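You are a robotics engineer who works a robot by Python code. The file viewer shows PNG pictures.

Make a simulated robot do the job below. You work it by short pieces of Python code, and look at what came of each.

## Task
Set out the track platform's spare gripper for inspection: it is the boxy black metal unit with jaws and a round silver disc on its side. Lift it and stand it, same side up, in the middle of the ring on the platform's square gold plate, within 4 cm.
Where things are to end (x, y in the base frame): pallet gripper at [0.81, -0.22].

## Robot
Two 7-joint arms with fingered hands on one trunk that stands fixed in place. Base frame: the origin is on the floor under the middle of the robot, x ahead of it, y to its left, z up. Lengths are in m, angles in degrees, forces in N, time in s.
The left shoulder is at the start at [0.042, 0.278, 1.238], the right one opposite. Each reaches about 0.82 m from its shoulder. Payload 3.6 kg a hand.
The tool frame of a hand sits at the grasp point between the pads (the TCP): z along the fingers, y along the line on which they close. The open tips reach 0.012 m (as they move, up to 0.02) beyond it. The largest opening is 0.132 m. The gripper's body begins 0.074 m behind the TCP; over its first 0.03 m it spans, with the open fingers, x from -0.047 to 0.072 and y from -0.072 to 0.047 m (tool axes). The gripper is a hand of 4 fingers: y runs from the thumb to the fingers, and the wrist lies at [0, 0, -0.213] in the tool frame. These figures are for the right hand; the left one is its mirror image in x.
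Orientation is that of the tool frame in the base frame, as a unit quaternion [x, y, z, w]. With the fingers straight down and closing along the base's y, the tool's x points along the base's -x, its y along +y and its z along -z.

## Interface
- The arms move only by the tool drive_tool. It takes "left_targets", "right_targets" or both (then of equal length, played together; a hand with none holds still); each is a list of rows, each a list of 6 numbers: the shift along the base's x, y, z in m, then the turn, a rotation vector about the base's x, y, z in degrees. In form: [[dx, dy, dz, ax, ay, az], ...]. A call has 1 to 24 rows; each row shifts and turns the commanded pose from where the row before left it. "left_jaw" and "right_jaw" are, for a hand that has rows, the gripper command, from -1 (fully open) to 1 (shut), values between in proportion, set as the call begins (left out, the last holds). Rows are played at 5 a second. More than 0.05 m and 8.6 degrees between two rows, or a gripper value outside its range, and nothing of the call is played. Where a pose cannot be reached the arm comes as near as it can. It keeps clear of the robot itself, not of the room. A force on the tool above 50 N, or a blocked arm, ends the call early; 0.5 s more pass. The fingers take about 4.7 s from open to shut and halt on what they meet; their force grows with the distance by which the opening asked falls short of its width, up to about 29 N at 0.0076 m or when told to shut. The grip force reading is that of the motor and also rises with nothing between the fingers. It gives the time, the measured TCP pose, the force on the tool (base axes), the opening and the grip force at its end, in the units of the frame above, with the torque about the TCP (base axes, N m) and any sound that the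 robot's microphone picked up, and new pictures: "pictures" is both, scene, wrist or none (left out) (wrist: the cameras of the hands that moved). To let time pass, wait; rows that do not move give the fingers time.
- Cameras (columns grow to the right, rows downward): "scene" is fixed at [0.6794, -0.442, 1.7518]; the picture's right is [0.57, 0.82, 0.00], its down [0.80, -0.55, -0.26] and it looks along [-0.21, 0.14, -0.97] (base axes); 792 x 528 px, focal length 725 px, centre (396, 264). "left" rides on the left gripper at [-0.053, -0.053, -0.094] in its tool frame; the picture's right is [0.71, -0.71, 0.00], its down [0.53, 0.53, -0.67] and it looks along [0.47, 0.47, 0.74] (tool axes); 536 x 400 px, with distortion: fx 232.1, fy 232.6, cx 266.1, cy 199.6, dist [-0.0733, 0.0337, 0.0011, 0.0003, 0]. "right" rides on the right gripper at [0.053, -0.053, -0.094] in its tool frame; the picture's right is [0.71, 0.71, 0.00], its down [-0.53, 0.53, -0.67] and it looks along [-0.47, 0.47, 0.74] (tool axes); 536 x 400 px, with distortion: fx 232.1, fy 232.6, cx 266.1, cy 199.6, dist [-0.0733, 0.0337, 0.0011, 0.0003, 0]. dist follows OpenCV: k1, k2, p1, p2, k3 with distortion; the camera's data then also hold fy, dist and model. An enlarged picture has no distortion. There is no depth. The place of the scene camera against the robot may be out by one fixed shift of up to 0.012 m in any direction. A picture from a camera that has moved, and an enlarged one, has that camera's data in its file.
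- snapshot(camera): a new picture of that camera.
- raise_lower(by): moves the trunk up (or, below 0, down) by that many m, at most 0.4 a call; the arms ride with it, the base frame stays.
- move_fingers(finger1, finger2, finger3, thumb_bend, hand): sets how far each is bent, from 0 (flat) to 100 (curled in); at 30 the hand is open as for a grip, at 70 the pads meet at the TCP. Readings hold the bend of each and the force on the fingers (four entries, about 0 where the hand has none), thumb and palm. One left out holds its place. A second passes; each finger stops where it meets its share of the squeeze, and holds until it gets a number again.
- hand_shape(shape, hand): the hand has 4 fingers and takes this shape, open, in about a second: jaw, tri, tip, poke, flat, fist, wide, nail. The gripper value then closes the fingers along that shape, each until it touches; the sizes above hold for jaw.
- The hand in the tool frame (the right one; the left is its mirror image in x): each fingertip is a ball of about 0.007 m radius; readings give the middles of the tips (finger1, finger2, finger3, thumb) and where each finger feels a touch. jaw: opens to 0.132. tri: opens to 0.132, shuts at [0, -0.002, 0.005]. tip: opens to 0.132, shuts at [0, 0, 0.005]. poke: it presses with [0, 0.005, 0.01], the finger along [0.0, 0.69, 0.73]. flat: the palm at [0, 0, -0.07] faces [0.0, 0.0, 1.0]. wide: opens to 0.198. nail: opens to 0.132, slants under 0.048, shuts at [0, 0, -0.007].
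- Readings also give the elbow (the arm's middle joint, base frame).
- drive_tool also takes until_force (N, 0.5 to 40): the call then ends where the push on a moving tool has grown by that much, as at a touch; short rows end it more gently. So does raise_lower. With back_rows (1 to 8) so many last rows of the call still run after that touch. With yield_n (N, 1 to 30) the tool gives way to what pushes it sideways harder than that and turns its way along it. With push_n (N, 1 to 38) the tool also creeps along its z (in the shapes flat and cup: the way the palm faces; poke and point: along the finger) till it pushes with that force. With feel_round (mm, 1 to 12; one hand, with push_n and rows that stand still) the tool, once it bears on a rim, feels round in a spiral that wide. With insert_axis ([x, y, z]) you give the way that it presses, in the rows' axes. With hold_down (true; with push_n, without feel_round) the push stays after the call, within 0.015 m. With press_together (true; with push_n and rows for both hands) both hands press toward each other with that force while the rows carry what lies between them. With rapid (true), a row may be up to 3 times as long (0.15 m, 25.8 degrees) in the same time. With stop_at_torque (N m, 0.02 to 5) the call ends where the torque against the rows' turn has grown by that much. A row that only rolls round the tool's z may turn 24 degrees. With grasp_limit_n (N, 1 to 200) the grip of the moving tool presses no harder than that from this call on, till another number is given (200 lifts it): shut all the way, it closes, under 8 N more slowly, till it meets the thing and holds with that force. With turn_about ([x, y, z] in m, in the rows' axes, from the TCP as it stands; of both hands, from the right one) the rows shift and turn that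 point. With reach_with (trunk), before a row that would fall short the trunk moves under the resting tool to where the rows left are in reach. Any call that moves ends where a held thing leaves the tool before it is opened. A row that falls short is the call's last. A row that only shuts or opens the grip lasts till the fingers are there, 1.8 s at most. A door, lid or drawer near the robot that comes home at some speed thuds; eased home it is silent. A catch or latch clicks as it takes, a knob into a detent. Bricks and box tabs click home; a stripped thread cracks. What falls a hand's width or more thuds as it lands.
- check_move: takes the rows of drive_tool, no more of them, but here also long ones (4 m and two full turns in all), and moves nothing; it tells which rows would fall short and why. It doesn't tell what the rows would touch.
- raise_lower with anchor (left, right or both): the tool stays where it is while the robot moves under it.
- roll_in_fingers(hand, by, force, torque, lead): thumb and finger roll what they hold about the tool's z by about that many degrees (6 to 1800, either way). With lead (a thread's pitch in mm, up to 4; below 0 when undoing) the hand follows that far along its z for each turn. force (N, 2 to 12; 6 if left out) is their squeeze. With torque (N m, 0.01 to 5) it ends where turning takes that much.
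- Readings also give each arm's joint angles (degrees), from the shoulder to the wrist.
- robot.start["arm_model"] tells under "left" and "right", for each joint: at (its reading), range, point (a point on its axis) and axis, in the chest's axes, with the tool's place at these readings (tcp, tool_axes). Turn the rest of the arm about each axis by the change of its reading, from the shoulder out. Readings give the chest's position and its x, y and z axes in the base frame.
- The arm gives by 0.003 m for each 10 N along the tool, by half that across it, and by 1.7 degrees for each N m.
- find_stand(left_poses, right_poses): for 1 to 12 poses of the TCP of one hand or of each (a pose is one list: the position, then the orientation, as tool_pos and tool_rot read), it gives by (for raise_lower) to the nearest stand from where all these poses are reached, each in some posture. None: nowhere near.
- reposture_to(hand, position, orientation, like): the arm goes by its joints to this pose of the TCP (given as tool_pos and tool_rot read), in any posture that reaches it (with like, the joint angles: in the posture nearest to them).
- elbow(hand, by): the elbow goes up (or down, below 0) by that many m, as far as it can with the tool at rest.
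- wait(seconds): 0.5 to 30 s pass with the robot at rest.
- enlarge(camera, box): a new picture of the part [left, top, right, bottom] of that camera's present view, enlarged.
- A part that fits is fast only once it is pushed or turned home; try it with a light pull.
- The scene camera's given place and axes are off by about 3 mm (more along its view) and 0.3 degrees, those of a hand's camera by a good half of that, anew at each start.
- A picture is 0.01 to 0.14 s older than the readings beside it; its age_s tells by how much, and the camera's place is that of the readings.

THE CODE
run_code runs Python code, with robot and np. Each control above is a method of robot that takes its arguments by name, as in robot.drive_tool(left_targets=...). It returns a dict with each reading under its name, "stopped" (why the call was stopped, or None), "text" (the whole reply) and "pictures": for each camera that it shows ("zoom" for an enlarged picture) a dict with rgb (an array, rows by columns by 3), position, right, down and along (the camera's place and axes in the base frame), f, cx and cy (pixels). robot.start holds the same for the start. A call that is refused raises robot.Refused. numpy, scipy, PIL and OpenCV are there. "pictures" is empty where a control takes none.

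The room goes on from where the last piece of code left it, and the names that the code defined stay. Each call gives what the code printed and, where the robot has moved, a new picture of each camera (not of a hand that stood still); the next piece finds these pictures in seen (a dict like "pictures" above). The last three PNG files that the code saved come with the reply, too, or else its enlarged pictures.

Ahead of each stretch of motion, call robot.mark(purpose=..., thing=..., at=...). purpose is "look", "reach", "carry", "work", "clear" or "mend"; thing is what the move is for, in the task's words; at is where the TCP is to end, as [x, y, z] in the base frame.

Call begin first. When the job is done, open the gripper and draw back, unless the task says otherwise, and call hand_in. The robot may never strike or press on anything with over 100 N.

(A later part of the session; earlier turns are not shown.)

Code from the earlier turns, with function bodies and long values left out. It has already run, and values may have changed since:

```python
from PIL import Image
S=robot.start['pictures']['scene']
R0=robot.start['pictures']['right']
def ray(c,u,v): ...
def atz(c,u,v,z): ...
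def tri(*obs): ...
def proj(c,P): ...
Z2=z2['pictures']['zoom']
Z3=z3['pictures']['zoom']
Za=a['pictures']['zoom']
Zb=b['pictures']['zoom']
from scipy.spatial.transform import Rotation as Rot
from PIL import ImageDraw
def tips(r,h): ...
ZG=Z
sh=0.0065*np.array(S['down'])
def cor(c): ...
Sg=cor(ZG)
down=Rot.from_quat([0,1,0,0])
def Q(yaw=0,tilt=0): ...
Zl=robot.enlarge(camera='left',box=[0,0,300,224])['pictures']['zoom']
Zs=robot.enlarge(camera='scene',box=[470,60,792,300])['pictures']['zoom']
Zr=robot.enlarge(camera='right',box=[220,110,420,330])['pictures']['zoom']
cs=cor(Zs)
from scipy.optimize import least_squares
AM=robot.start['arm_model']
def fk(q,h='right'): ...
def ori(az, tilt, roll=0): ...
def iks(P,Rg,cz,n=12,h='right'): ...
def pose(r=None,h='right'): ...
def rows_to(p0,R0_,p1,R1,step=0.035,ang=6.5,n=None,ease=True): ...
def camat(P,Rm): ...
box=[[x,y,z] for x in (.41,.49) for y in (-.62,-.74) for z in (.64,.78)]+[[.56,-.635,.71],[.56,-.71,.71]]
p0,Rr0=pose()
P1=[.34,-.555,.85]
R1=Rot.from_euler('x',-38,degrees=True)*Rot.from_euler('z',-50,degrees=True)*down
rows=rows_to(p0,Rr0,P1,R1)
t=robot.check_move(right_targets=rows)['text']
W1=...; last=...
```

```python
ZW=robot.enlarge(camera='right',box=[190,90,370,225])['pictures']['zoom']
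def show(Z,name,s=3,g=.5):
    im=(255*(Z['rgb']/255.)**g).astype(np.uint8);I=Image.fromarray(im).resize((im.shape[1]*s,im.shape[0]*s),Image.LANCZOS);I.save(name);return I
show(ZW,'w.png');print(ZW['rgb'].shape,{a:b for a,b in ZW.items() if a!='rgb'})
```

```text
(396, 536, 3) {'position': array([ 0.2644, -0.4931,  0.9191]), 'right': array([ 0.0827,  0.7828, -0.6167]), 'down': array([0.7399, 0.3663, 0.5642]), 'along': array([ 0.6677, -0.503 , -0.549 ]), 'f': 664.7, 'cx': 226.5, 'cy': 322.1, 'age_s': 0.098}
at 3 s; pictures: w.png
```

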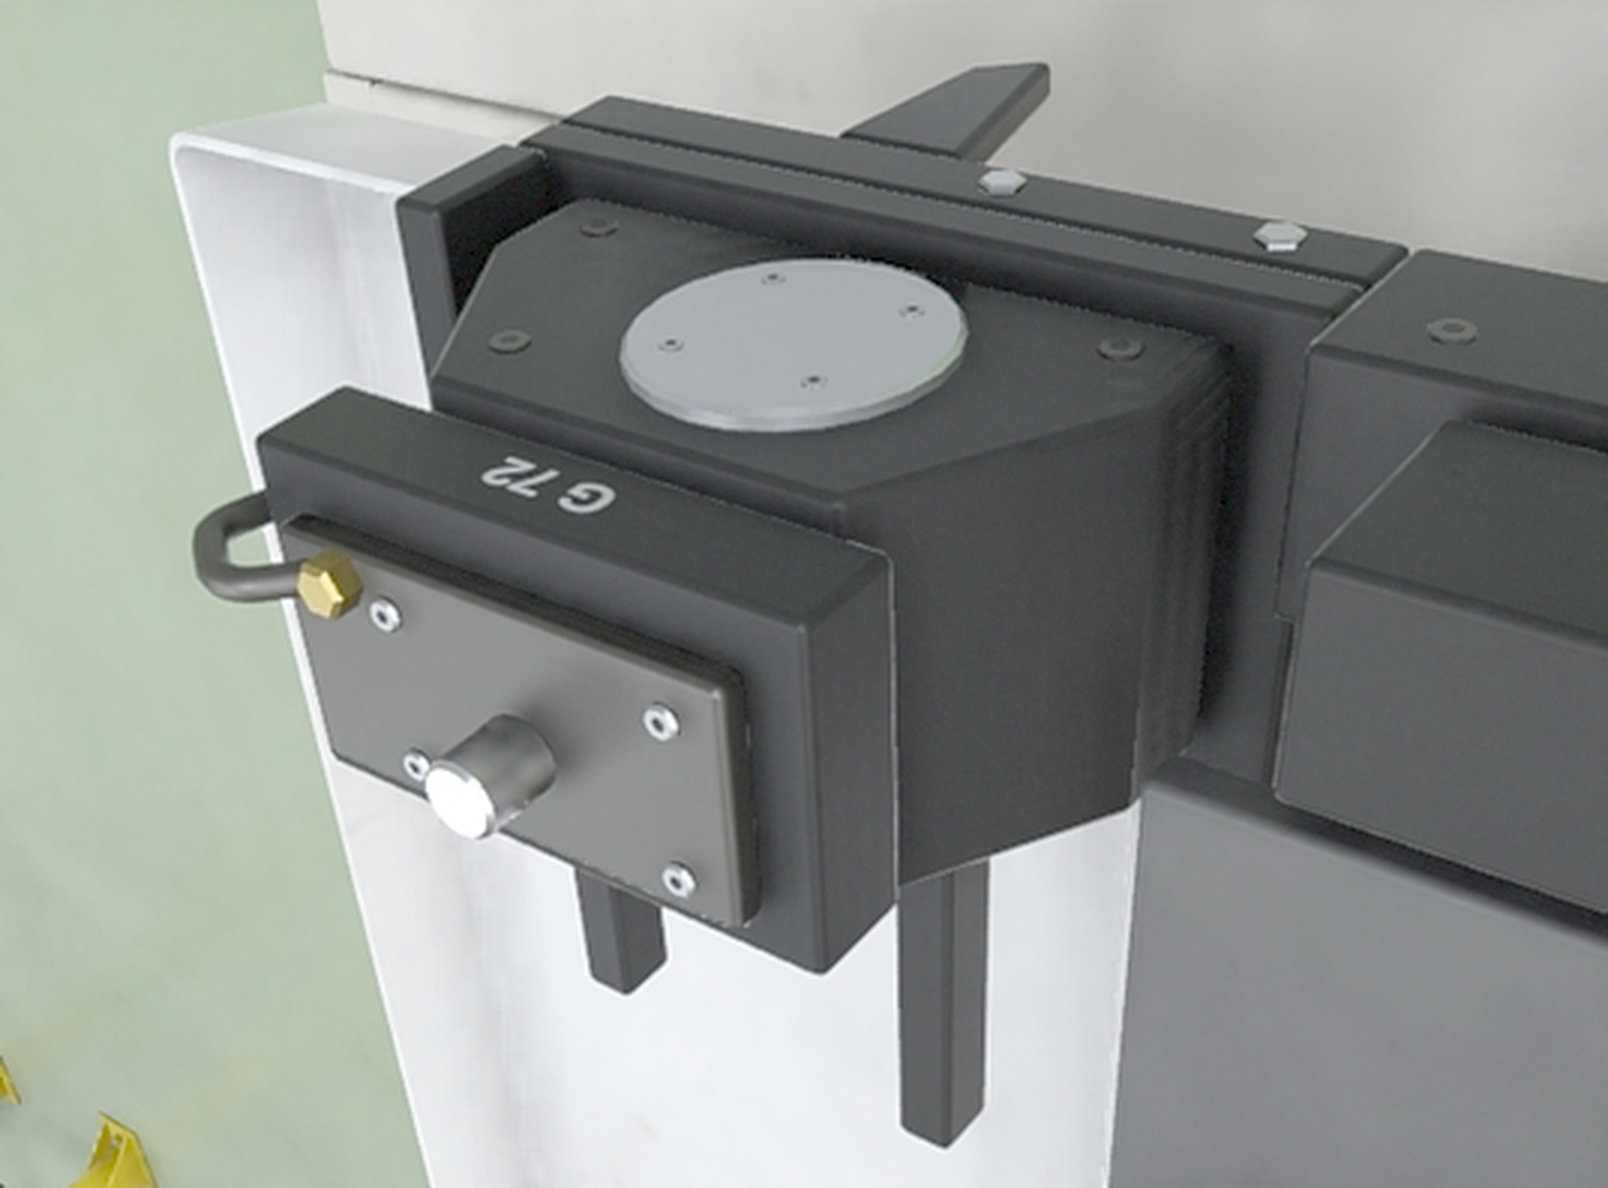

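```python
C={'pin':((627,418),(460,798)),'sA':((735,267),(659,722)),'sB':((807,387),(677,881)),'sD':((497,424),(383,614)),'sC':((568,545),(415,766)),'fit':((441,438),(322,588)),
'A':((790,152),(805,622)),'B':((940,408),(820,972)),'D':((328,452),(258,438)),'Alow':((818,158),(888,553)),'Blow':((968,412),(896,905)),
'j1a':((1135,780),(902,1130)),'j1b':((1175,755),(947,1147)),'j1low':((1190,757),(984,1108)),'j2a':((803,1010),(592,978)),'j2b':((845,985),(627,994)),
'side':((310,487),(397,200)),'botA':((940,125),(1228,340)),'kneeA':((930,125),(1165,402)),'kneeB':((1105,400),(1135,803)),'box1':((1040,5),(1310,563)),'box2':((1128,143),(1277,797)),'splate':((995,68),(1310,348)),'beam':((1063,218),(1140,787))}
X={}
for k,(s,w) in C.items():
    X[k],e=tri((Sg,s[0]/2,s[1]/2),(ZW,w[0]/3,w[1]/3));print(k,X[k],e)
def atx(c,u,v,x):
    p,d=ray(c,u,v); return (p+d*(x-p[0])/d[0]).round(4)
for x in (.418,.422,.426):
    print(x,'disc',atx(ZW,795/3,340/3,x),atx(ZW,620/3,355/3,x),atx(ZW,965/3,320/3,x),'bodytop',atx(ZW,843/3,497/3,x),atx(ZW,432/3,380/3,x),'bot',atx(ZW,580/3,200/3,x),atx(ZW,1228/3,340/3,x))
ZG2=robot.enlarge(camera='scene',box=[125,390,245,480])['pictures']['zoom'];show(ZG2,'g2.png',2,.4)
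```

```text
pin [ 0.4455 -0.6792  0.7588] [0.0016, 0.0016]
sA [ 0.4285 -0.6496  0.7452] [0.0015, 0.0015]
sB [ 0.4576 -0.6494  0.7454] [0.0013, 0.0013]
sD [ 0.4284 -0.7044  0.7455] [0.0017, 0.0017]
sC [ 0.4574 -0.7041  0.7458] [0.0016, 0.0016]
fit [ 0.4252 -0.7141  0.7484] [0.0017, 0.0017]
A [ 0.4118 -0.6309  0.7343] [0.0016, 0.0016]
B [ 0.4745 -0.631   0.7355] [0.0009, 0.0009]
D [ 0.4114 -0.7376  0.736 ] [0.0019, 0.0019]
Alow [ 0.411  -0.6303  0.7149] [0.0017, 0.0017]
Blow [ 0.4745 -0.6301  0.7158] [0.0008, 0.0008]
j1a [ 0.5541 -0.6436  0.6947] [0.0009, 0.0009]
j1b [ 0.5544 -0.6342  0.6933] [0.0007, 0.0007]
j1low [ 0.5549 -0.6342  0.68  ] [0.0006, 0.0006]
j2a [ 0.5542 -0.7234  0.6943] [0.0015, 0.0015]
j2b [ 0.5548 -0.7141  0.6937] [0.0015, 0.0015]
side [ 0.3991 -0.762   0.6751] [0.0023, 0.0023]
botA [ 0.4031 -0.6148  0.6479] [0.0002, 0.0002]
kneeA [ 0.406  -0.6148  0.6655] [0.0012, 0.0012]
kneeB [ 0.479  -0.6134  0.6669] [0.001, 0.001]
box1 [ 0.4054 -0.5773  0.6971] [0.001, 0.001]
box2 [ 0.4419 -0.5766  0.6989] [0.0008, 0.0008]
splate [ 0.3997 -0.5988  0.652 ] [0.0015, 0.0015]
beam [ 0.4477 -0.5965  0.7   ] [0.0014, 0.0014]
0.418 disc [ 0.418  -0.693   0.6532] [ 0.418  -0.7169  0.6726] [ 0.418  -0.6711  0.6326] bodytop [ 0.418  -0.6543  0.6943] [ 0.418  -0.7403  0.6962] bot [ 0.418  -0.7697  0.6214] [ 0.418  -0.6281  0.6187]
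0.422 disc [ 0.422  -0.6982  0.6463] [ 0.422  -0.7227  0.6662] [ 0.422  -0.6758  0.6252] bodytop [ 0.422  -0.6585  0.6884] [ 0.422  -0.7467  0.6904] bot [ 0.422  -0.7769  0.6136] [ 0.422  -0.6317  0.6109]
0.426 disc [ 0.426  -0.7034  0.6393] [ 0.426  -0.7285  0.6598] [ 0.426  -0.6804  0.6177] bodytop [ 0.426  -0.6627  0.6826] [ 0.426  -0.7531  0.6846] bot [ 0.426  -0.7841  0.6059] [ 0.426  -0.6352  0.6031]
at 3 s; pictures: g2.png
```

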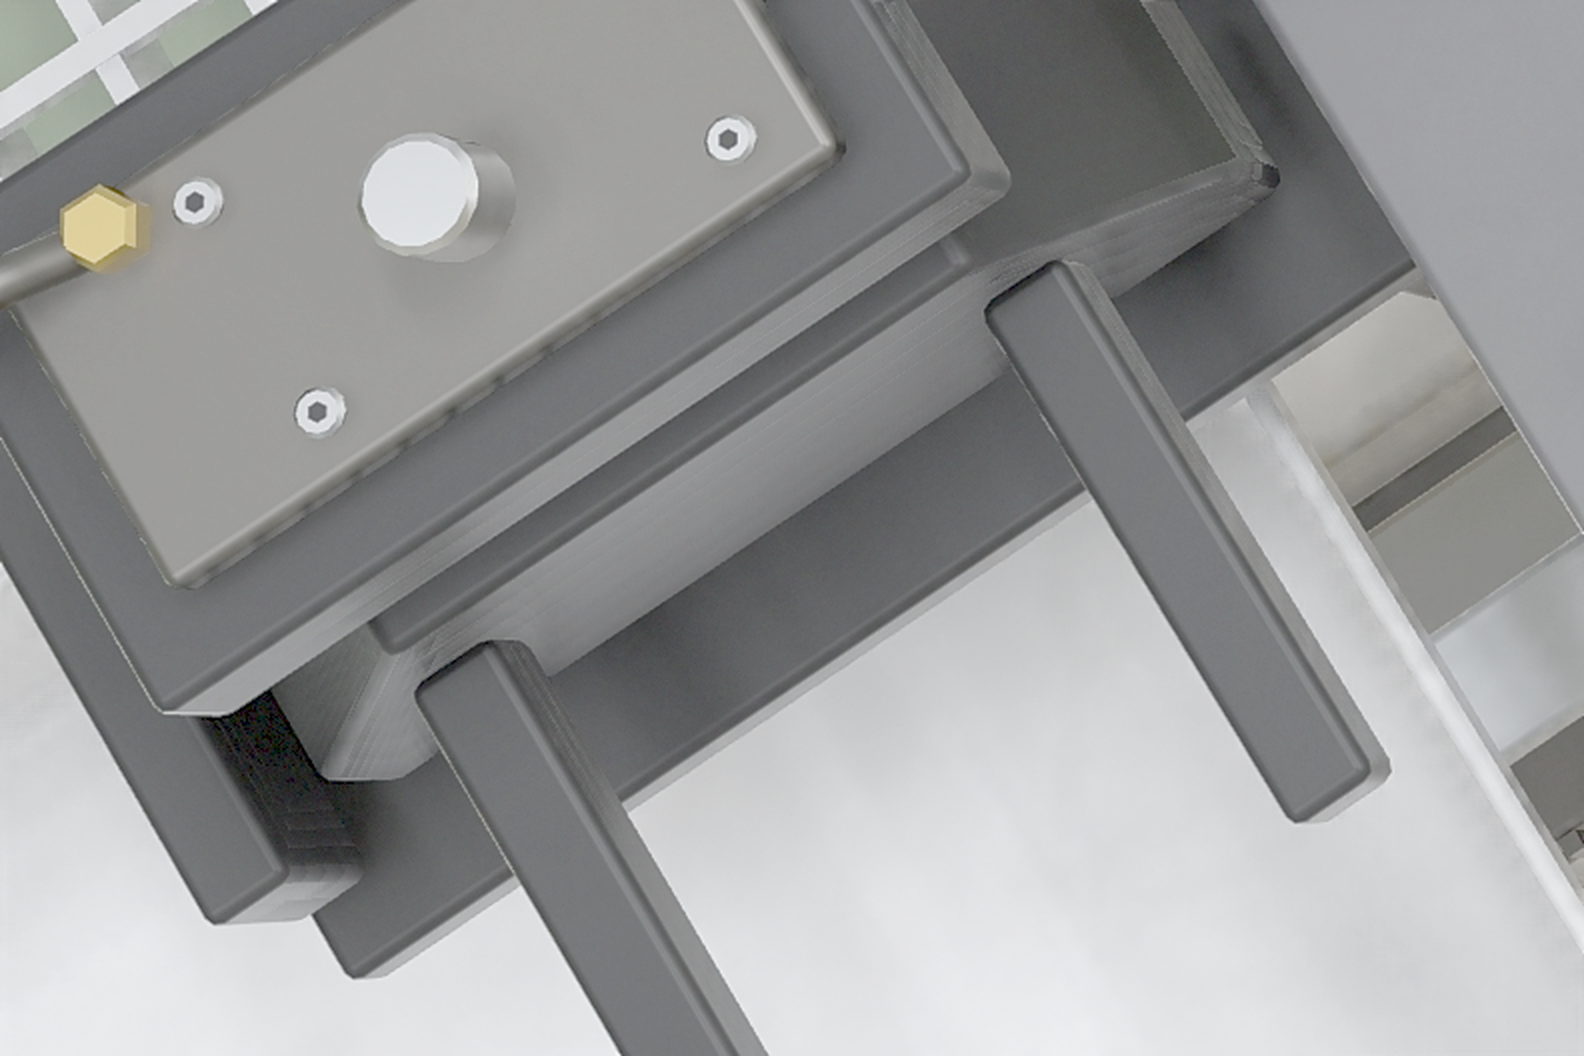

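```python
CT=camat([0,0,0],Rot.identity())
for n,(u,v) in dict(tip=(127,66),dist=(119,92),mid=(108,160),low=(127,305),base=(135,345)).items():
    print(n,atx(CT,u,v,0))
print(proj(CT,[0,-.0732,.0055]),proj(CT,[.0722,0,.0048]),proj(CT,[0,.0724,.0053]),proj(CT,[-.0717,0,.0053]))
# refine scene shift
obs=[[('s',ZG,s[0]/2,s[1]/2),('h',ZW,w[0]/3,w[1]/3)] for k,(s,w) in C.items() if k in('pin','sA','sB','sC','sD','fit')]
obs+=[[('s',Z2,552,189),('h',Z3,117,250)],[('s',Z2,577,173),('h',Z3,154,270)],[('s',Za,432,169),('h',Zb,247,267)],[('s',Za,437,127),('h',Zb,277,265)],[('s',Zs,343,322),('h',Zl,347,89),('h',Zr,227,220)],[('s',Zs,502,239),('h',Zl,156,95)],[('s',Za,402,104),('h',Zb,310,204)],[('s',Za,160,273),('h',Zb,137,97)]]
def cor2(c,x):
    c=dict(c);Rr=Rot.from_rotvec(x[3:6]);c['position']=np.array(c['position'])+x[:3]
    for k in('right','down','along'):c[k]=Rr.apply(c[k])
    return c
def res(x):
    out=[]
    for o in obs:
        rs=[ray(cor2(c,x) if t=='s' else c,u,v) for t,c,u,v in o]
        A=sum(np.eye(3)-np.outer(d,d) for p,d in rs);b=sum((np.eye(3)-np.outer(d,d))@p for p,d in rs);P=np.linalg.solve(A,b)
        for p,d in rs: out+=list(np.cross(d,P-p)/.001)
    for Z,P,uv in ((ZTright,tips(robot.start,'right')[2],(543,468)),(ZTright,tips(robot.start,'right')[3],(164,404)),(ZTright,tips(robot.start,'right')[1],(627,122)),(ZTleft,tips(robot.start,'left')[0],(538,478)),(ZTleft,tips(robot.start,'left')[2],(208,87)),(ZTleft,tips(robot.start,'left')[3],(157,415))):
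        p,d=ray(cor2(Z,x),*uv);out+=list(np.cross(d,P-p)/.002)
    return np.r_[out,x[:3]/.008,x[3:6]/.005]
s=least_squares(res,np.zeros(6),x_scale=.001);xs=s.x;print(xs.round(4),s.cost,sh)
for k,(sp,w) in C.items():
    X[k],e=tri((cor2(ZG,xs),sp[0]/2,sp[1]/2),(ZW,w[0]/3,w[1]/3));print(k,X[k],e)
print('plate',tri((cor2(Za,xs),437,127),(Zb,277,265)),tri((cor2(Za,xs),432,169),(Zb,247,267)),tri((cor2(Za,xs),209,327),(W1,477,327)),tri((cor2(Za,xs),164,318),(W1,462,308)))
for t in (35,40,45):
    print(t,[(x,robot.find_stand(right_poses=[[x,-0.23,0.715]+ori(0,t,-135).as_quat().tolist()])['by']) for x in (.75,.76,.77,.78,.79,.80,.81)])
```

```text
tip [ 0.     -0.0095 -0.2692]
dist [ 0.     -0.0028 -0.3113]
mid [ 0.      0.0396 -0.7707]
low [0.     0.0169 0.0142]
base [ 0.      0.0214 -0.0355]
[ -71.12467204 -120.24568914] [373.37751617  98.4730208 ] [374.09700712 258.40098535] [-24.46187871 357.65980886]
[ 0.0065 -0.0053  0.007  -0.0018 -0.0018 -0.    ] 10.551882484247082 [ 0.0051818  -0.00355225 -0.0016666 ]
pin [ 0.4472 -0.6837  0.7569] [0.0003, 0.0003]
sA [ 0.4301 -0.6536  0.7431] [0.0005, 0.0005]
sB [ 0.4594 -0.6533  0.7435] [0.0007, 0.0007]
sD [ 0.43   -0.7093  0.7432] [0.0001, 0.0001]
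sC [ 0.4593 -0.7089  0.7437] [0.0003, 0.0003]
fit [ 0.4268 -0.7192  0.7462] [0.0001, 0.0001]
A [ 0.4131 -0.6347  0.732 ] [0.0004, 0.0004]
B [ 0.4764 -0.6346  0.7336] [0.0012, 0.0012]
D [ 0.4129 -0.7431  0.7334] [0.0001, 0.0001]
Alow [ 0.4123 -0.6341  0.7124] [0.0004, 0.0004]
Blow [ 0.4763 -0.6337  0.7137] [0.0013, 0.0013]
j1a [ 0.5567 -0.6473  0.6926] [0.0013, 0.0013]
j1b [ 0.557  -0.6378  0.6913] [0.0015, 0.0015]
j1low [ 0.5575 -0.6378  0.6778] [0.0016, 0.0016]
j2a [ 0.5571 -0.7282  0.692 ] [0.0006, 0.0006]
j2b [ 0.5576 -0.7188  0.6913] [0.0006, 0.0006]
side [ 0.4004 -0.7682  0.6713] [0.0005, 0.0005]
botA [ 0.4043 -0.6184  0.6446] [0.0019, 0.0019]
kneeA [ 0.4072 -0.6184  0.6624] [0.0009, 0.0009]
kneeB [ 0.4809 -0.6168  0.6644] [0.0011, 0.0011]
box1 [ 0.4065 -0.5804  0.6949] [0.0011, 0.0011]
box2 [ 0.4432 -0.5796  0.6969] [0.0013, 0.0013]
splate [ 0.4008 -0.6022  0.649 ] [0.0006, 0.0006]
beam [ 0.4492 -0.5997  0.6979] [0.0007, 0.0007]
plate (array([ 0.652 , -0.061 ,  0.6329]), [0.0002, 0.0002]) (array([ 0.6808, -0.0917,  0.6376]), [0.0008, 0.0008]) (array([ 0.6797, -0.3381,  0.6306]), [0.0029, 0.0029]) (array([ 0.6511, -0.3678,  0.6315]), [0.0017, 0.0017])
35 [(0.75, -0.4), (0.76, -0.4), (0.77, -0.4), (0.78, None), (0.79, None), (0.8, None), (0.81, None)]
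40 [(0.75, -0.4), (0.76, -0.4), (0.77, -0.4), (0.78, -0.4), (0.79, -0.4), (0.8, None), (0.81, None)]
45 [(0.75, -0.4), (0.76, -0.4), (0.77, -0.4), (0.78, -0.4), (0.79, -0.4), (0.8, -0.4), (0.81, -0.4)]
at 3 s; pictures: scene
```

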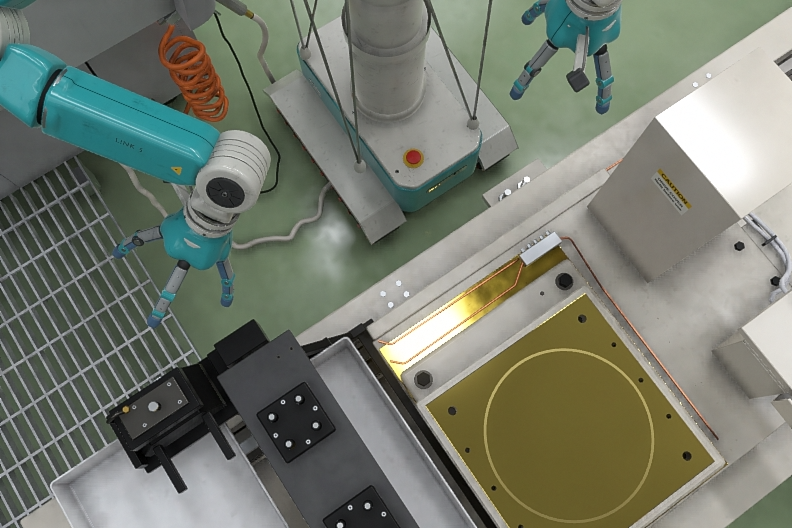

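```python
def camat(P,Rm):
    c=dict(R0);c['position']=np.array(P)+Rm.apply([.053,-.053,-.094]);c['right']=Rm.apply([.7071,.7071,0]);c['down']=Rm.apply([-.527,.527,-.667]);c['along']=Rm.apply([-.4714,.4714,.745]);return c
CT=camat([0,0,0],Rot.identity())
for n,(u,v) in dict(tip=(127,66),dist=(119,92),mid=(108,160),low=(127,305),base=(135,345)).items():
    print(n,atx(CT,u,v,0))
for n,(u,v) in dict(tip=(345,245),dist=(347,262),mid=(348,300)).items():
    print('f2',n,atx(CT,u,v,0))
print(proj(CT,[0,-.0732,.0055]),proj(CT,[.0722,0,.0048]),proj(CT,[0,.0724,.0053]),proj(CT,[-.0717,0,.0053]))
ZH=cor2(robot.enlarge(camera='scene',box=[95,200,290,335])['pictures']['zoom'],xs)
I=show(ZH,'h.png',2,.8);d=ImageDraw.Draw(I);p,Rm=pose()
for e in ([1,0,0],[0,1,0],[-1,0,0],[0,-1,0]):
    for r,z in ((.0725,.005),(.035,-.075),(.035,-.085)):
        u,v=2*proj(ZH,p+Rm.apply(np.array(e)*r+[0,0,z]));d.ellipse([u-5,v-5,u+5,v+5],outline='red',width=2)
I.save('h.png')
SG=cor2(ZG,xs);SG2=cor2(ZG2,xs)
for x in (.403,.406,.409):
    print(x,'disc',atx(ZW,795/3,340/3,x),atx(ZW,690/3,412/3,x),'bodytop',atx(ZW,843/3,497/3,x),atx(ZW,432/3,380/3,x),'bot',atx(ZW,580/3,200/3,x),atx(ZW,1228/3,340/3,x),'knee',atx(ZW,497/3,243/3,x),atx(ZW,1165/3,402/3,x))
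for x in (.48,.483): print(x,atx(SG2,395/2,650/2,x),atx(SG2,970/2,268/2,x),atx(SG2,1278/2,183/2,x),atx(SG2,400/2,778/2,x),'jawroot',atx(SG2,987/2,310/2,x),atx(SG2,1058/2,262/2,x))
print('ring',atz(cor2(Za,xs),409,369,.634))
```

```text
tip [ 0.     -0.0782  0.0075]
dist [ 0.     -0.0721 -0.0113]
mid [ 0.     -0.0601 -0.0418]
low [ 0.     -0.0402 -0.0741]
base [ 0.     -0.0358 -0.0805]
f2 tip [0.     0.0774 0.0038]
f2 dist [ 0.      0.0725 -0.0121]
f2 mid [ 0.      0.0601 -0.0407]
[136.67283169  76.72718559] [394.09544782  78.97732285] [340.61885289 240.1591127 ] [192.18423364 239.69419486]
0.403 disc [ 0.403  -0.6735  0.6792] [ 0.403  -0.6731  0.7066] bodytop [ 0.403  -0.6385  0.7162] [ 0.403  -0.7161  0.718 ] bot [ 0.403  -0.7426  0.6505] [ 0.403 -0.615  0.648] knee [ 0.403  -0.7434  0.6724] [ 0.403  -0.6136  0.6703]
0.406 disc [ 0.406  -0.6774  0.674 ] [ 0.406 -0.677  0.702] bodytop [ 0.406  -0.6417  0.7118] [ 0.406  -0.721   0.7136] bot [ 0.406  -0.748   0.6447] [ 0.406  -0.6176  0.6422] knee [ 0.406  -0.7488  0.6671] [ 0.406  -0.6162  0.6649]
0.409 disc [ 0.409  -0.6813  0.6688] [ 0.409  -0.6809  0.6974] bodytop [ 0.409  -0.6448  0.7075] [ 0.409  -0.7258  0.7093] bot [ 0.409  -0.7535  0.6388] [ 0.409  -0.6202  0.6363] knee [ 0.409  -0.7542  0.6618] [ 0.409  -0.6188  0.6595]
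0.48 [ 0.48   -0.7257  0.704 ] [ 0.48   -0.6459  0.703 ] [ 0.48   -0.6202  0.635 ] [ 0.48   -0.7523  0.6309] jawroot [ 0.48   -0.6522  0.6741] [ 0.48   -0.6419  0.6744]
0.483 [ 0.483  -0.7217  0.7194] [ 0.483  -0.643   0.7184] [ 0.483  -0.6177  0.6514] [ 0.483  -0.7479  0.6474] jawroot [ 0.483  -0.6493  0.6899] [ 0.483  -0.639   0.6902]
ring [ 0.80973273 -0.21706085  0.634     ]
at 3 s; pictures: h.png
```

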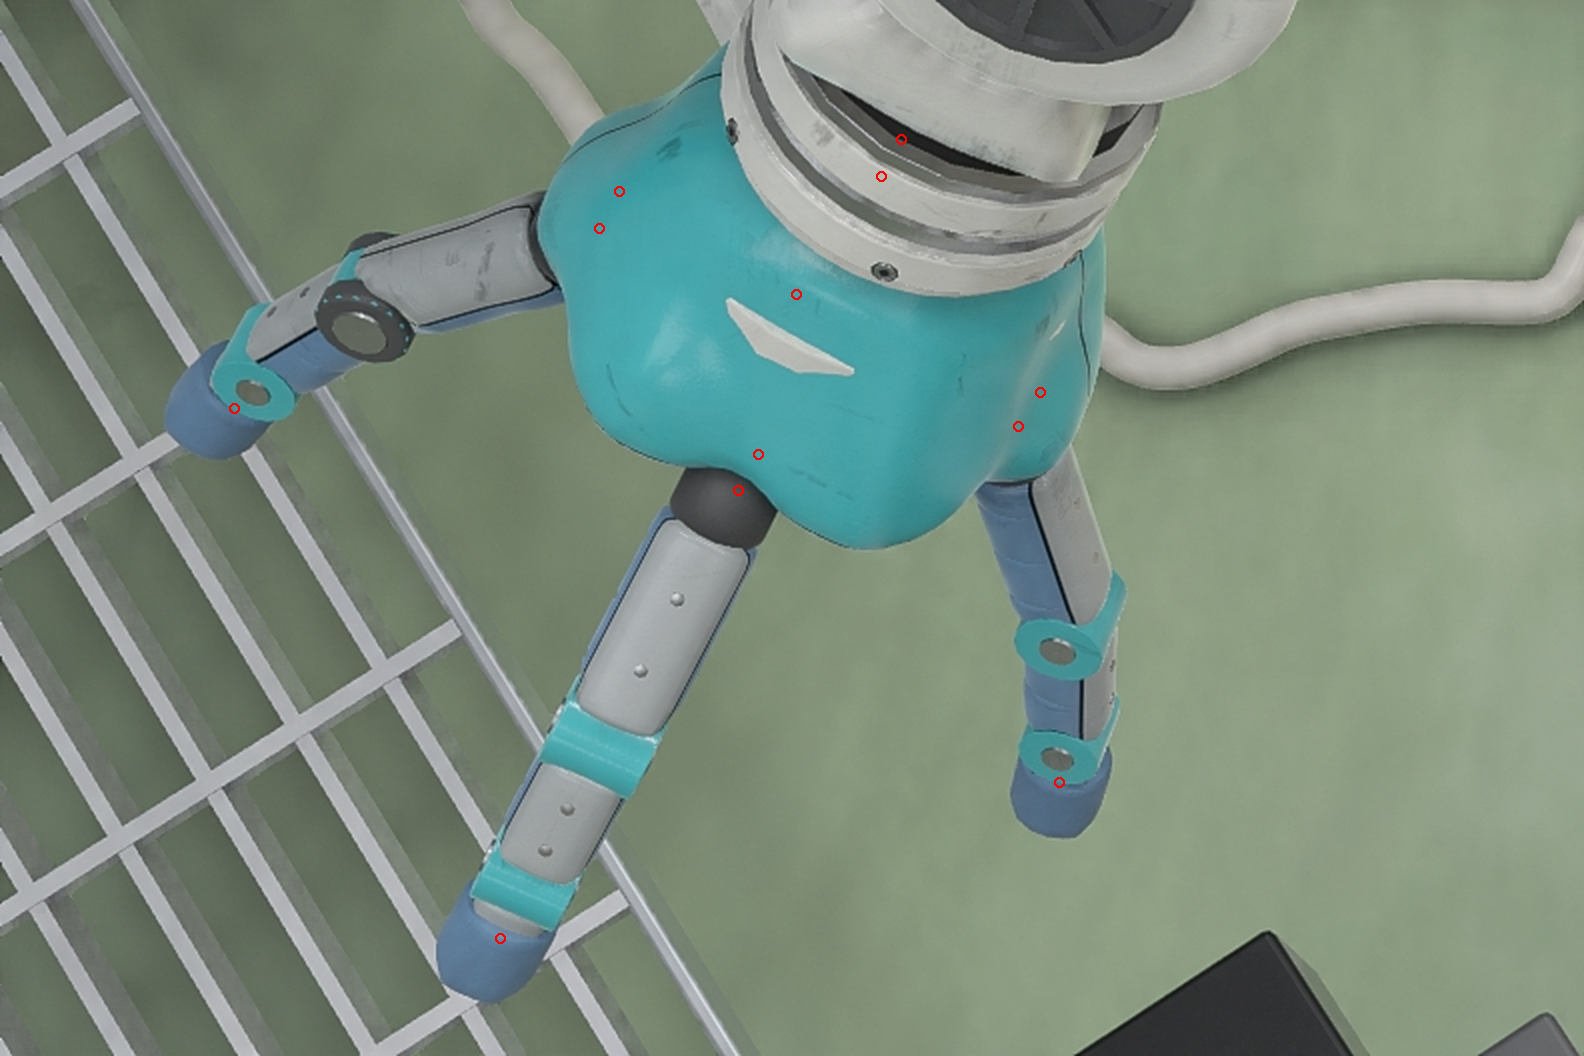

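```python
RG=Rot.from_euler('x',-45,degrees=True)*Rot.from_euler('z',-86.5,degrees=True)*down
PG=np.array([.4405,-.661,.7285]);P2=PG+[0,0,.085]
p,Rm=pose();rows=rows_to(p,Rm,P2,RG,step=.03)
t=robot.check_move(right_targets=rows)['text'];print(t)
def brief(r):
    for k in ('stopped','time','right_tool_pos','right_tool_rot','right_ft_force','right_wrist_torque','right_width','right_grasp_force','right_bend','right_finger forces','right_fingertips','right_joint angles','right_elbow','left_tool_pos','left_ft_force','chest position'): print(k,r.get(k))
    known=set(robot.start.keys())
    for k in r:
        if k not in known: print('+',k,r[k])
if t.startswith('every row'):
    robot.mark(purpose='reach',thing='spare gripper',at=P2.tolist())
    last=robot.drive_tool(right_targets=rows);brief(last)
    ZW2=robot.enlarge(camera='right',box=[170,30,450,240])['pictures']['zoom'];show(ZW2,'w.png')
```

```text
every row is in reach
right fingertips at the last pose, as now bent (base frame): [[0.436, -0.613, 0.761], [0.512, -0.661, 0.809], [0.444, -0.715, 0.863], [0.367, -0.667, 0.815]]
stopped None
time 5.3
right_tool_pos [0.4404, -0.6611, 0.815]
right_tool_rot [0.634, 0.672, -0.279, 0.261]
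right_ft_force [-0.4, -0.1, -0.4]
right_wrist_torque [0.02, -0.02, -0.01]
right_width 0.1319
right_grasp_force 0.0
right_bend [30.0, 30.0, 30.0, 30.0]
right_finger forces [0.0, 0.0, 0.0, 0.0, 0.1, 0.0]
right_fingertips [[0.0722, -0.0003, 0.0048], [0.0003, 0.0724, 0.0053], [-0.0717, -0.0001, 0.0053], [0.0001, -0.0732, 0.0055]]
right_joint angles [28.5, 56.1, -40.6, 66.3, 22.1, -81.6, 15.5]
right_elbow [0.1705, -0.5204, 1.0752]
left_tool_pos [0.4186, -0.0144, 0.9636]
left_ft_force [-0.6, 0.8, 0.0]
chest position [0.0019, 0.0012, 1.2226]
+ right joints allow a turn about the tool's z of [210.0, -210.0]
at 5 s; pictures: scene, right, w.png
```

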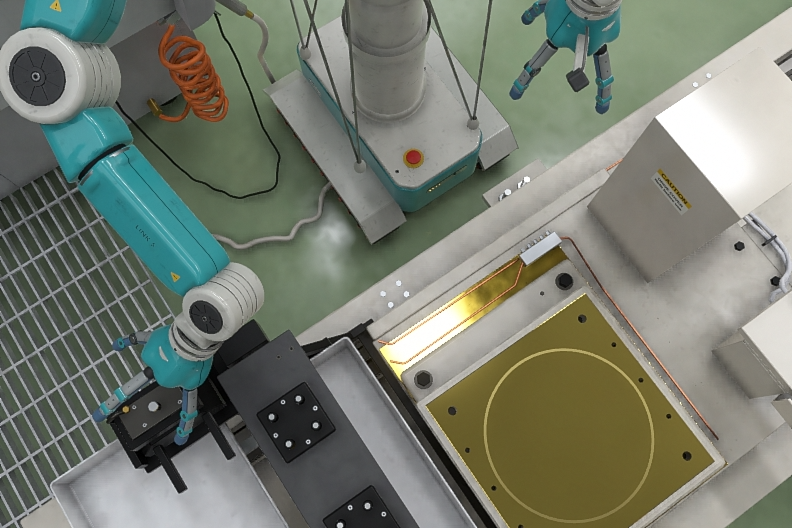

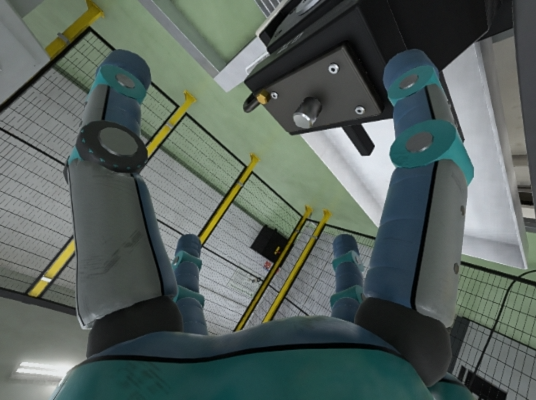

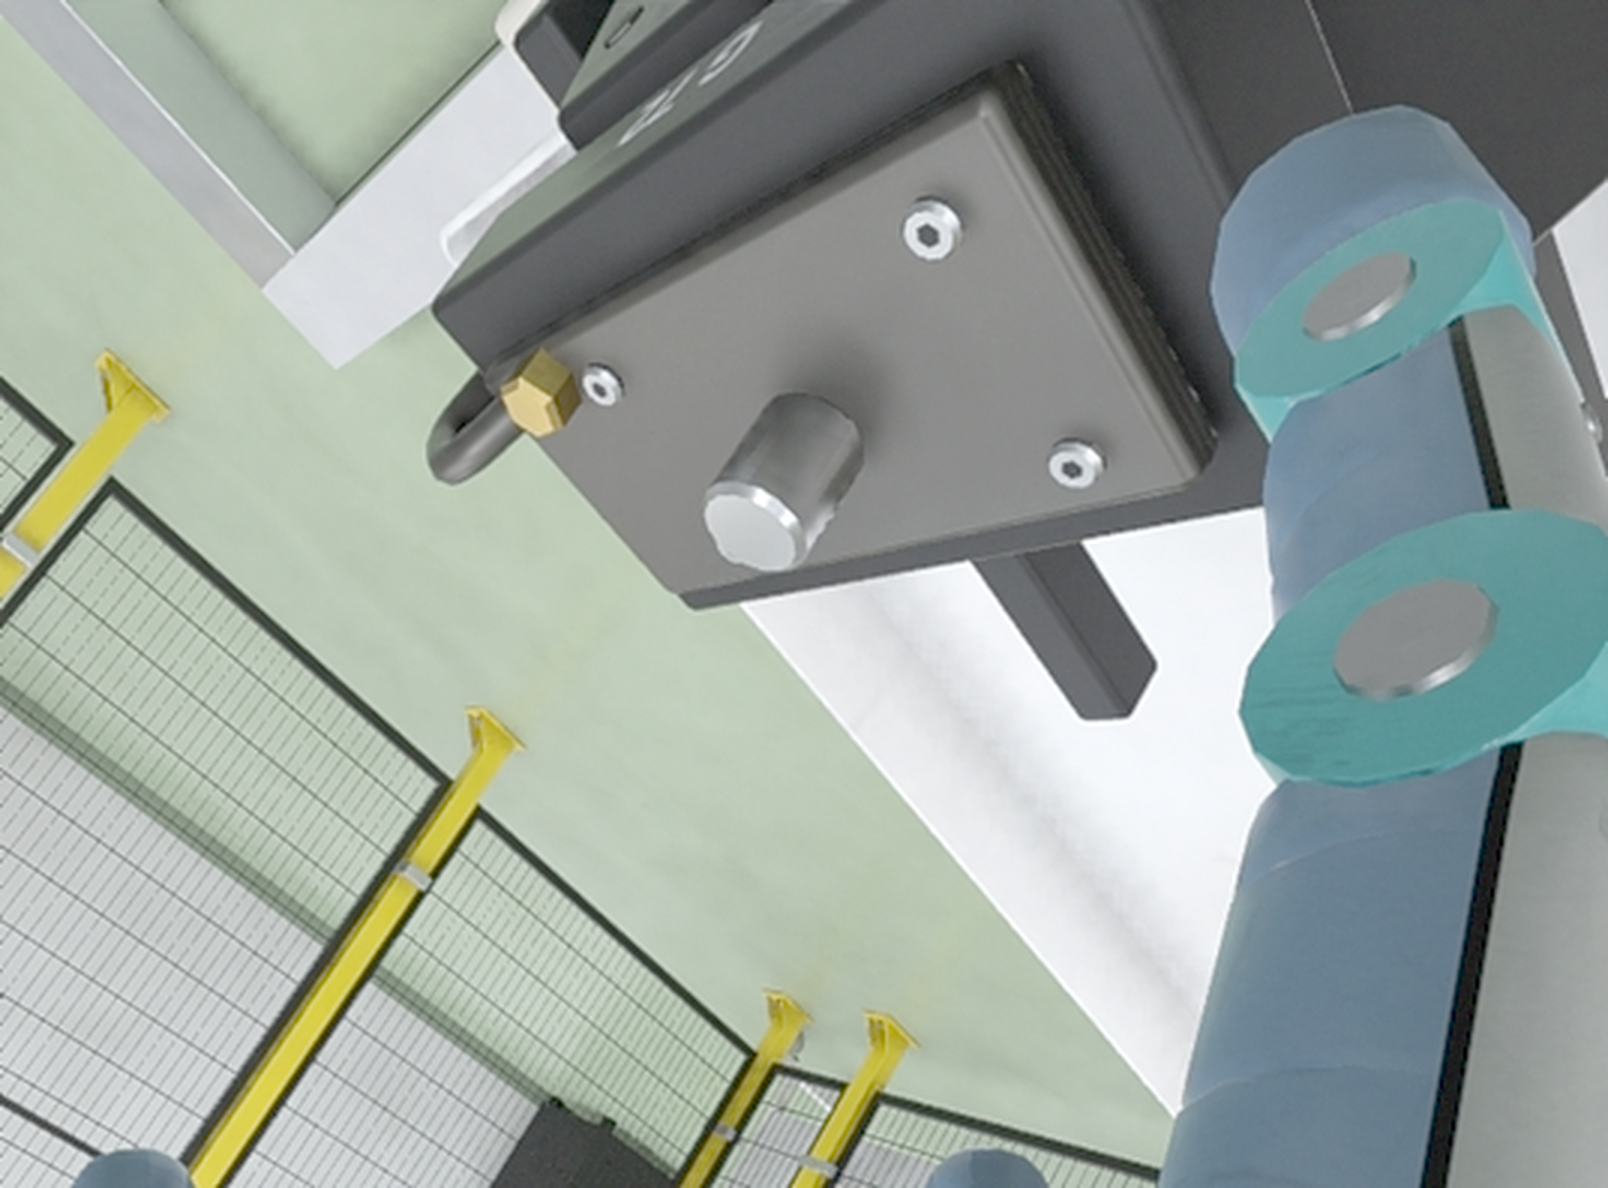

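```python
C3={'pin':(752,530),'sA':(929,234),'sB':(1073,468),'sD':(598,387),'fit':(530,406),'D':(436,310),'j2a':(1078,717),'j2b':(1130,716)}
for k,w2 in C3.items():
    sp,w=C[k]
    print(k,X[k],tri((ZW,w[0]/3,w[1]/3),(ZW2,w2[0]/3,w2[1]/3)),tri((SG,sp[0]/2,sp[1]/2),(ZW,w[0]/3,w[1]/3),(ZW2,w2[0]/3,w2[1]/3)))
robot.mark(purpose='reach',thing='spare gripper',at=P2.tolist())
last=robot.raise_lower(by=-0.35,anchor='right');print(last['text'])
```

```text
pin [ 0.4472 -0.6837  0.7569] (array([ 0.4478, -0.6839,  0.7562]), [0.0001, 0.0001]) (array([ 0.4474, -0.6836,  0.7567]), [0.0005, 0.0002, 0.0004])
sA [ 0.4301 -0.6536  0.7431] (array([ 0.4293, -0.6517,  0.7436]), [0.0007, 0.0007]) (array([ 0.4301, -0.6534,  0.7423]), [0.0009, 0.0006, 0.001])
sB [ 0.4594 -0.6533  0.7435] (array([ 0.4601, -0.6525,  0.7426]), [0.0007, 0.0007]) (array([ 0.4597, -0.6529,  0.7429]), [0.0013, 0.0004, 0.0013])
sD [ 0.43   -0.7093  0.7432] (array([ 0.4288, -0.7073,  0.7442]), [0.0004, 0.0004]) (array([ 0.4298, -0.7094,  0.7428]), [0.0002, 0.0005, 0.0006])
fit [ 0.4268 -0.7192  0.7462] (array([ 0.4256, -0.7173,  0.7474]), [0.0001, 0.0001]) (array([ 0.4266, -0.7193,  0.7461]), [0.0002, 0.0004, 0.0005])
D [ 0.4129 -0.7431  0.7334] (array([ 0.412 , -0.7418,  0.7339]), [0.0005, 0.0005]) (array([ 0.4126, -0.7432,  0.7329]), [0.0002, 0.0005, 0.0006])
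j2a [ 0.5571 -0.7282  0.692 ] (array([ 0.5554, -0.726 ,  0.693 ]), [0.0003, 0.0003]) (array([ 0.5572, -0.7281,  0.6914]), [0.0009, 0.0005, 0.0007])
j2b [ 0.5576 -0.7188  0.6913] (array([ 0.5663, -0.7243,  0.6839]), [0.0008, 0.0008]) (array([ 0.558 , -0.7182,  0.6908]), [0.0014, 0.0003, 0.0016])
time: 10.9
left_tool_pos: [0.4185, -0.0143, 0.6146]
left_tool_rot: [-0.001, 1.0, -0.002, 0.001]
left_ft_force: [0.8, -0.2, -0.4]
left_wrist_torque: [-0.02, -0.01, 0.01]
left_width: 0.1319
left_grasp_force: 0.1
left_shape: jaw
left_bend: [30.0, 30.0, 30.0, 30.0]
left_finger forces: [0.0, 0.0, 0.1, 0.0, 0.1, 0.1]
left_fingertips: [[-0.0729, 0.0006, 0.0046], [0.0004, 0.0726, 0.0051], [0.0731, -0.0002, 0.0053], [0.0007, -0.0725, 0.005]]
left_joint angles: [91.8, 23.2, -71.8, 98.4, -100.7, 91.4, 3.0]
left_elbow: [0.4029, 0.2761, 0.8263]
right_tool_pos: [0.441, -0.6606, 0.8167]
right_tool_rot: [0.635, 0.673, -0.277, 0.26]
right_ft_force: [0.8, -0.6, 0.1]
right_wrist_torque: [0.04, 0.02, 0.0]
right_width: 0.1319
right_grasp_force: 0.1
right_shape: jaw
right_bend: [30.0, 30.0, 30.0, 30.0]
right_finger forces: [0.0, 0.0, 0.0, 0.0, 0.0, 0.0]
right_fingertips: [[0.0722, -0.0003, 0.0048], [0.0003, 0.0724, 0.0053], [-0.0717, -0.0001, 0.0053], [0.0001, -0.0732, 0.0055]]
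right_joint angles: [41.9, 95.1, -13.5, 99.1, 52.3, -112.4, 3.2]
right_elbow: [0.1652, -0.5832, 0.91]
trunk travel left (down, up): [-0.149, 0.526]
chest position: [0.0529, -0.0008, 0.8738]
chest axes: [[0.9689, 0.0, -0.2475], [0.0, 1.0, 0.0], [0.2475, 0.0, 0.9689]]
at 11 s; pictures: scene, left
```

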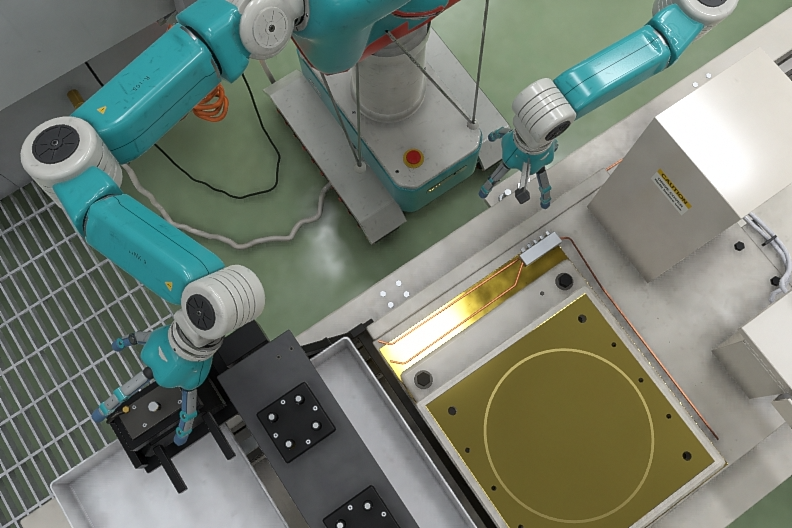

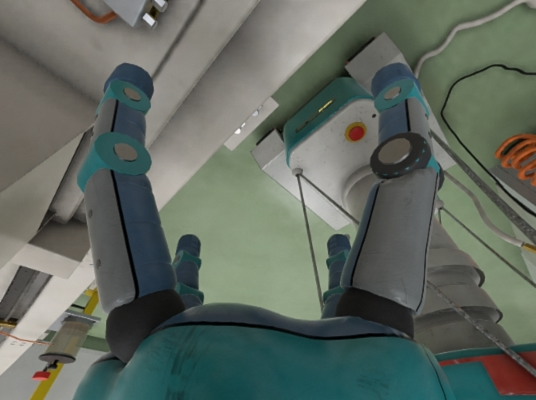

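```python
S2=cor2(Z2,xs);SS=cor2(S,xs)
print('studs',tri((S2,591,272),(Z3,50,332)),tri((S2,625,324),(Z3,39,367)))
print('tray corner',tri((SS,348,338),(W1,487,224)),tri((SS,50,486),(W1,208,106)))
p,Rm=pose()
RP=Rot.from_euler('z',90,degrees=True)*RG
PP=np.array([.788,-.232,.7205])
def seg(a,Ra,b,Rb): return np.r_[np.array(b)-a,(Rb*Ra.inv()).as_rotvec(degrees=True)].tolist()
for lift in (.11,.13):
    PL=PG+[0,0,lift]
    print(robot.check_move(right_targets=[seg(p,Rm,PG,RG),seg(PG,RG,PL,RG),seg(PL,RG,PP+[0,0,lift],RP),[0,0,-lift,0,0,0],[0,0,-.01,0,0,0]])['text'])
ZW3=robot.enlarge(camera='right',box=[170,30,450,240])['pictures']['zoom']
I=show(ZW3,'w.png',2);d=ImageDraw.Draw(I)
for k in X:
    u,v=2*proj(ZW3,X[k]);d.ellipse([u-4,v-4,u+4,v+4],outline='red',width=2)
I.save('w.png')
```

```text
studs (array([ 0.5464, -0.5184,  0.7335]), [0.0011, 0.0011]) (array([ 0.5901, -0.5181,  0.7339]), [0.0012, 0.0012])
tray corner (array([ 0.4945, -0.4082,  0.6148]), [0.0014, 0.0014]) (array([ 0.4294, -0.9025,  0.6199]), [0.0002, 0.0002])
every row is in reach
right fingertips at the last pose, as now bent (base frame): [[0.74, -0.237, 0.654], [0.788, -0.161, 0.702], [0.841, -0.228, 0.757], [0.794, -0.305, 0.709]]
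every row is in reach
right fingertips at the last pose, as now bent (base frame): [[0.74, -0.237, 0.654], [0.788, -0.161, 0.702], [0.841, -0.228, 0.757], [0.794, -0.305, 0.709]]
at 11 s; pictures: scene, w.png
```

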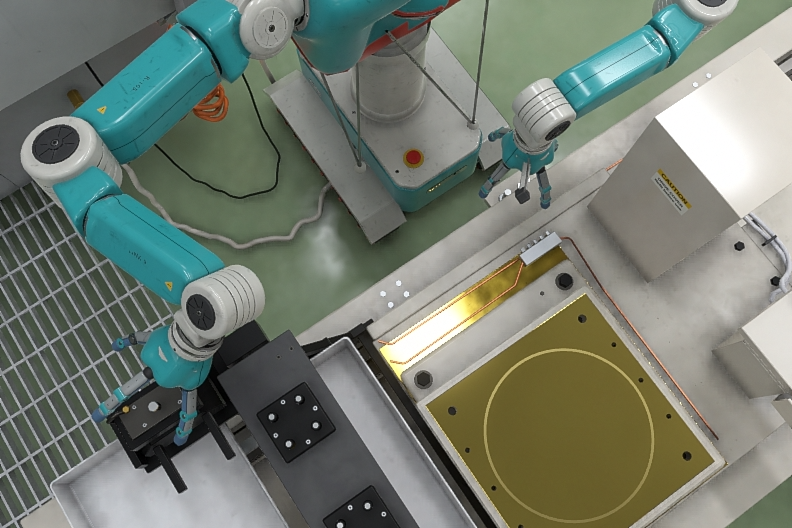

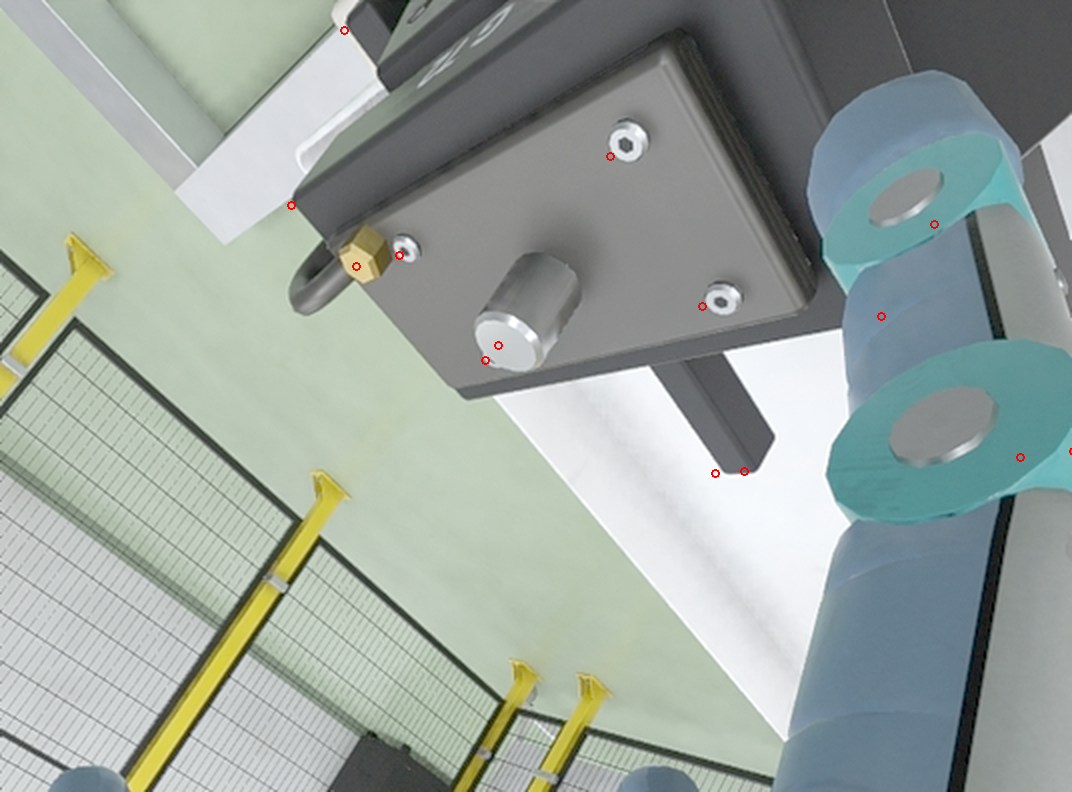

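```python
PG=np.array([.4405,-.6595,.728])
p,Rm=pose()
robot.mark(purpose='reach',thing='spare gripper',at=PG.tolist())
last=robot.drive_tool(right_targets=rows_to(p,Rm,PG,RG,n=8,ease=False),until_force=5);brief(last);print(tips(last,'right').round(4))
```

```text
stopped None
time 14.8
right_tool_pos [0.44, -0.6598, 0.7261]
right_tool_rot [0.633, 0.674, -0.278, 0.263]
right_ft_force [0.7, 1.0, 1.2]
right_wrist_torque [0.07, 0.02, -0.03]
right_width 0.132
right_grasp_force 0.0
right_bend [30.0, 30.0, 30.0, 30.0]
right_finger forces [1.1, 0.0, 0.0, 0.0, 0.1, 0.0]
right_fingertips [[0.0733, 0.0005, 0.0054], [0.0003, 0.0724, 0.0053], [-0.0717, -0.0001, 0.0053], [0.0001, -0.0732, 0.0055]]
right_joint angles [33.4, 93.4, -18.9, 102.4, 50.6, -103.2, 13.2]
right_elbow [0.1595, -0.5859, 0.8883]
left_tool_pos [0.4199, -0.0139, 0.6134]
left_ft_force [-0.4, 0.4, 0.5]
chest position [0.0535, 0.0003, 0.8715]
+ right_touch [[0.0707, -0.0008, 0.0094], None, None, None]
+ right joints allow a turn about the tool's z of [170.0, -190.0]
[[ 0.436  -0.6118  0.6705]
 [ 0.5123 -0.66    0.7191]
 [ 0.4443 -0.7142  0.7729]
 [ 0.3669 -0.6669  0.7252]]
at 15 s; pictures: scene, right
```

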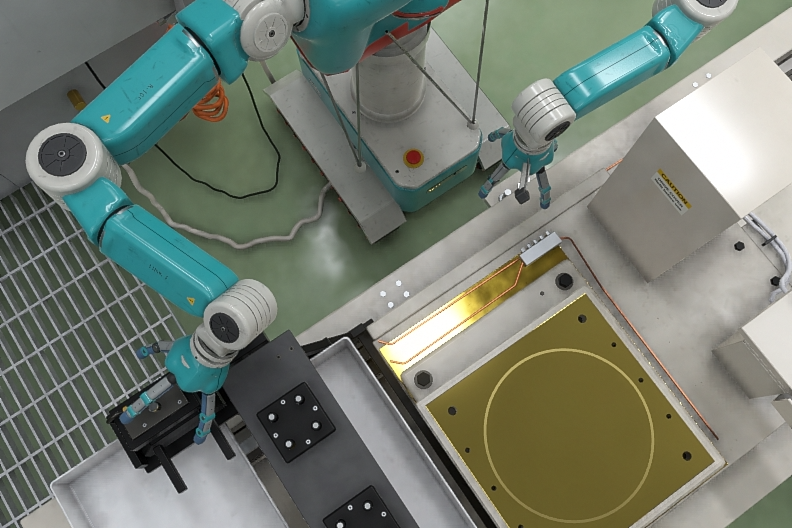

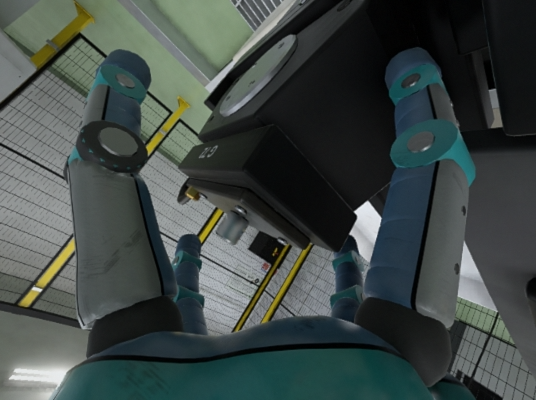

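```python
robot.mark(purpose='reach',thing='spare gripper',at=[.441,-.6613,.730])
last=robot.drive_tool(right_targets=[[.001,-.0015,.004,0,0,0]])
last=robot.move_fingers(hand='right',finger2=70,thumb_bend=70);brief(last);print(tips(last,'right').round(4))
```

```text
stopped None
time 16.7
right_tool_pos [0.4391, -0.6616, 0.7316]
right_tool_rot [0.634, 0.672, -0.279, 0.262]
right_ft_force [-5.7, -0.7, 1.7]
right_wrist_torque [0.05, -0.05, -0.12]
right_width 0.0628
right_grasp_force 14.7
right_bend [29.0, 44.0, 30.0, 67.0]
right_finger forces [0.7, 12.2, 0.1, 0.1, 17.0, 0.0]
right_fingertips [[0.0743, 0.0, 0.0051], [-0.0003, 0.0475, 0.0118], [-0.0717, -0.0001, 0.0053], [0.0004, -0.0239, 0.0121]]
right_joint angles [33.9, 93.6, -18.8, 101.9, 50.6, -103.5, 12.6]
right_elbow [0.1588, -0.584, 0.8889]
left_tool_pos [0.4197, -0.0139, 0.6135]
left_ft_force [-0.8, 1.1, -0.1]
chest position [0.0531, 0.0002, 0.8715]
+ left_mean force [-0.13, 0.03, 0.12]
+ right_mean force [-2.09, 0.39, 0.76]
+ right_touch [[0.0718, 0.0002, 0.0106], [0.0003, 0.0451, 0.0105], None, [-0.0003, -0.0215, 0.0124]]
[[ 0.4347 -0.6128  0.6755]
 [ 0.4865 -0.6682  0.7214]
 [ 0.4432 -0.716   0.7785]
 [ 0.4152 -0.6708  0.7238]]
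at 17 s; pictures: scene, right
```

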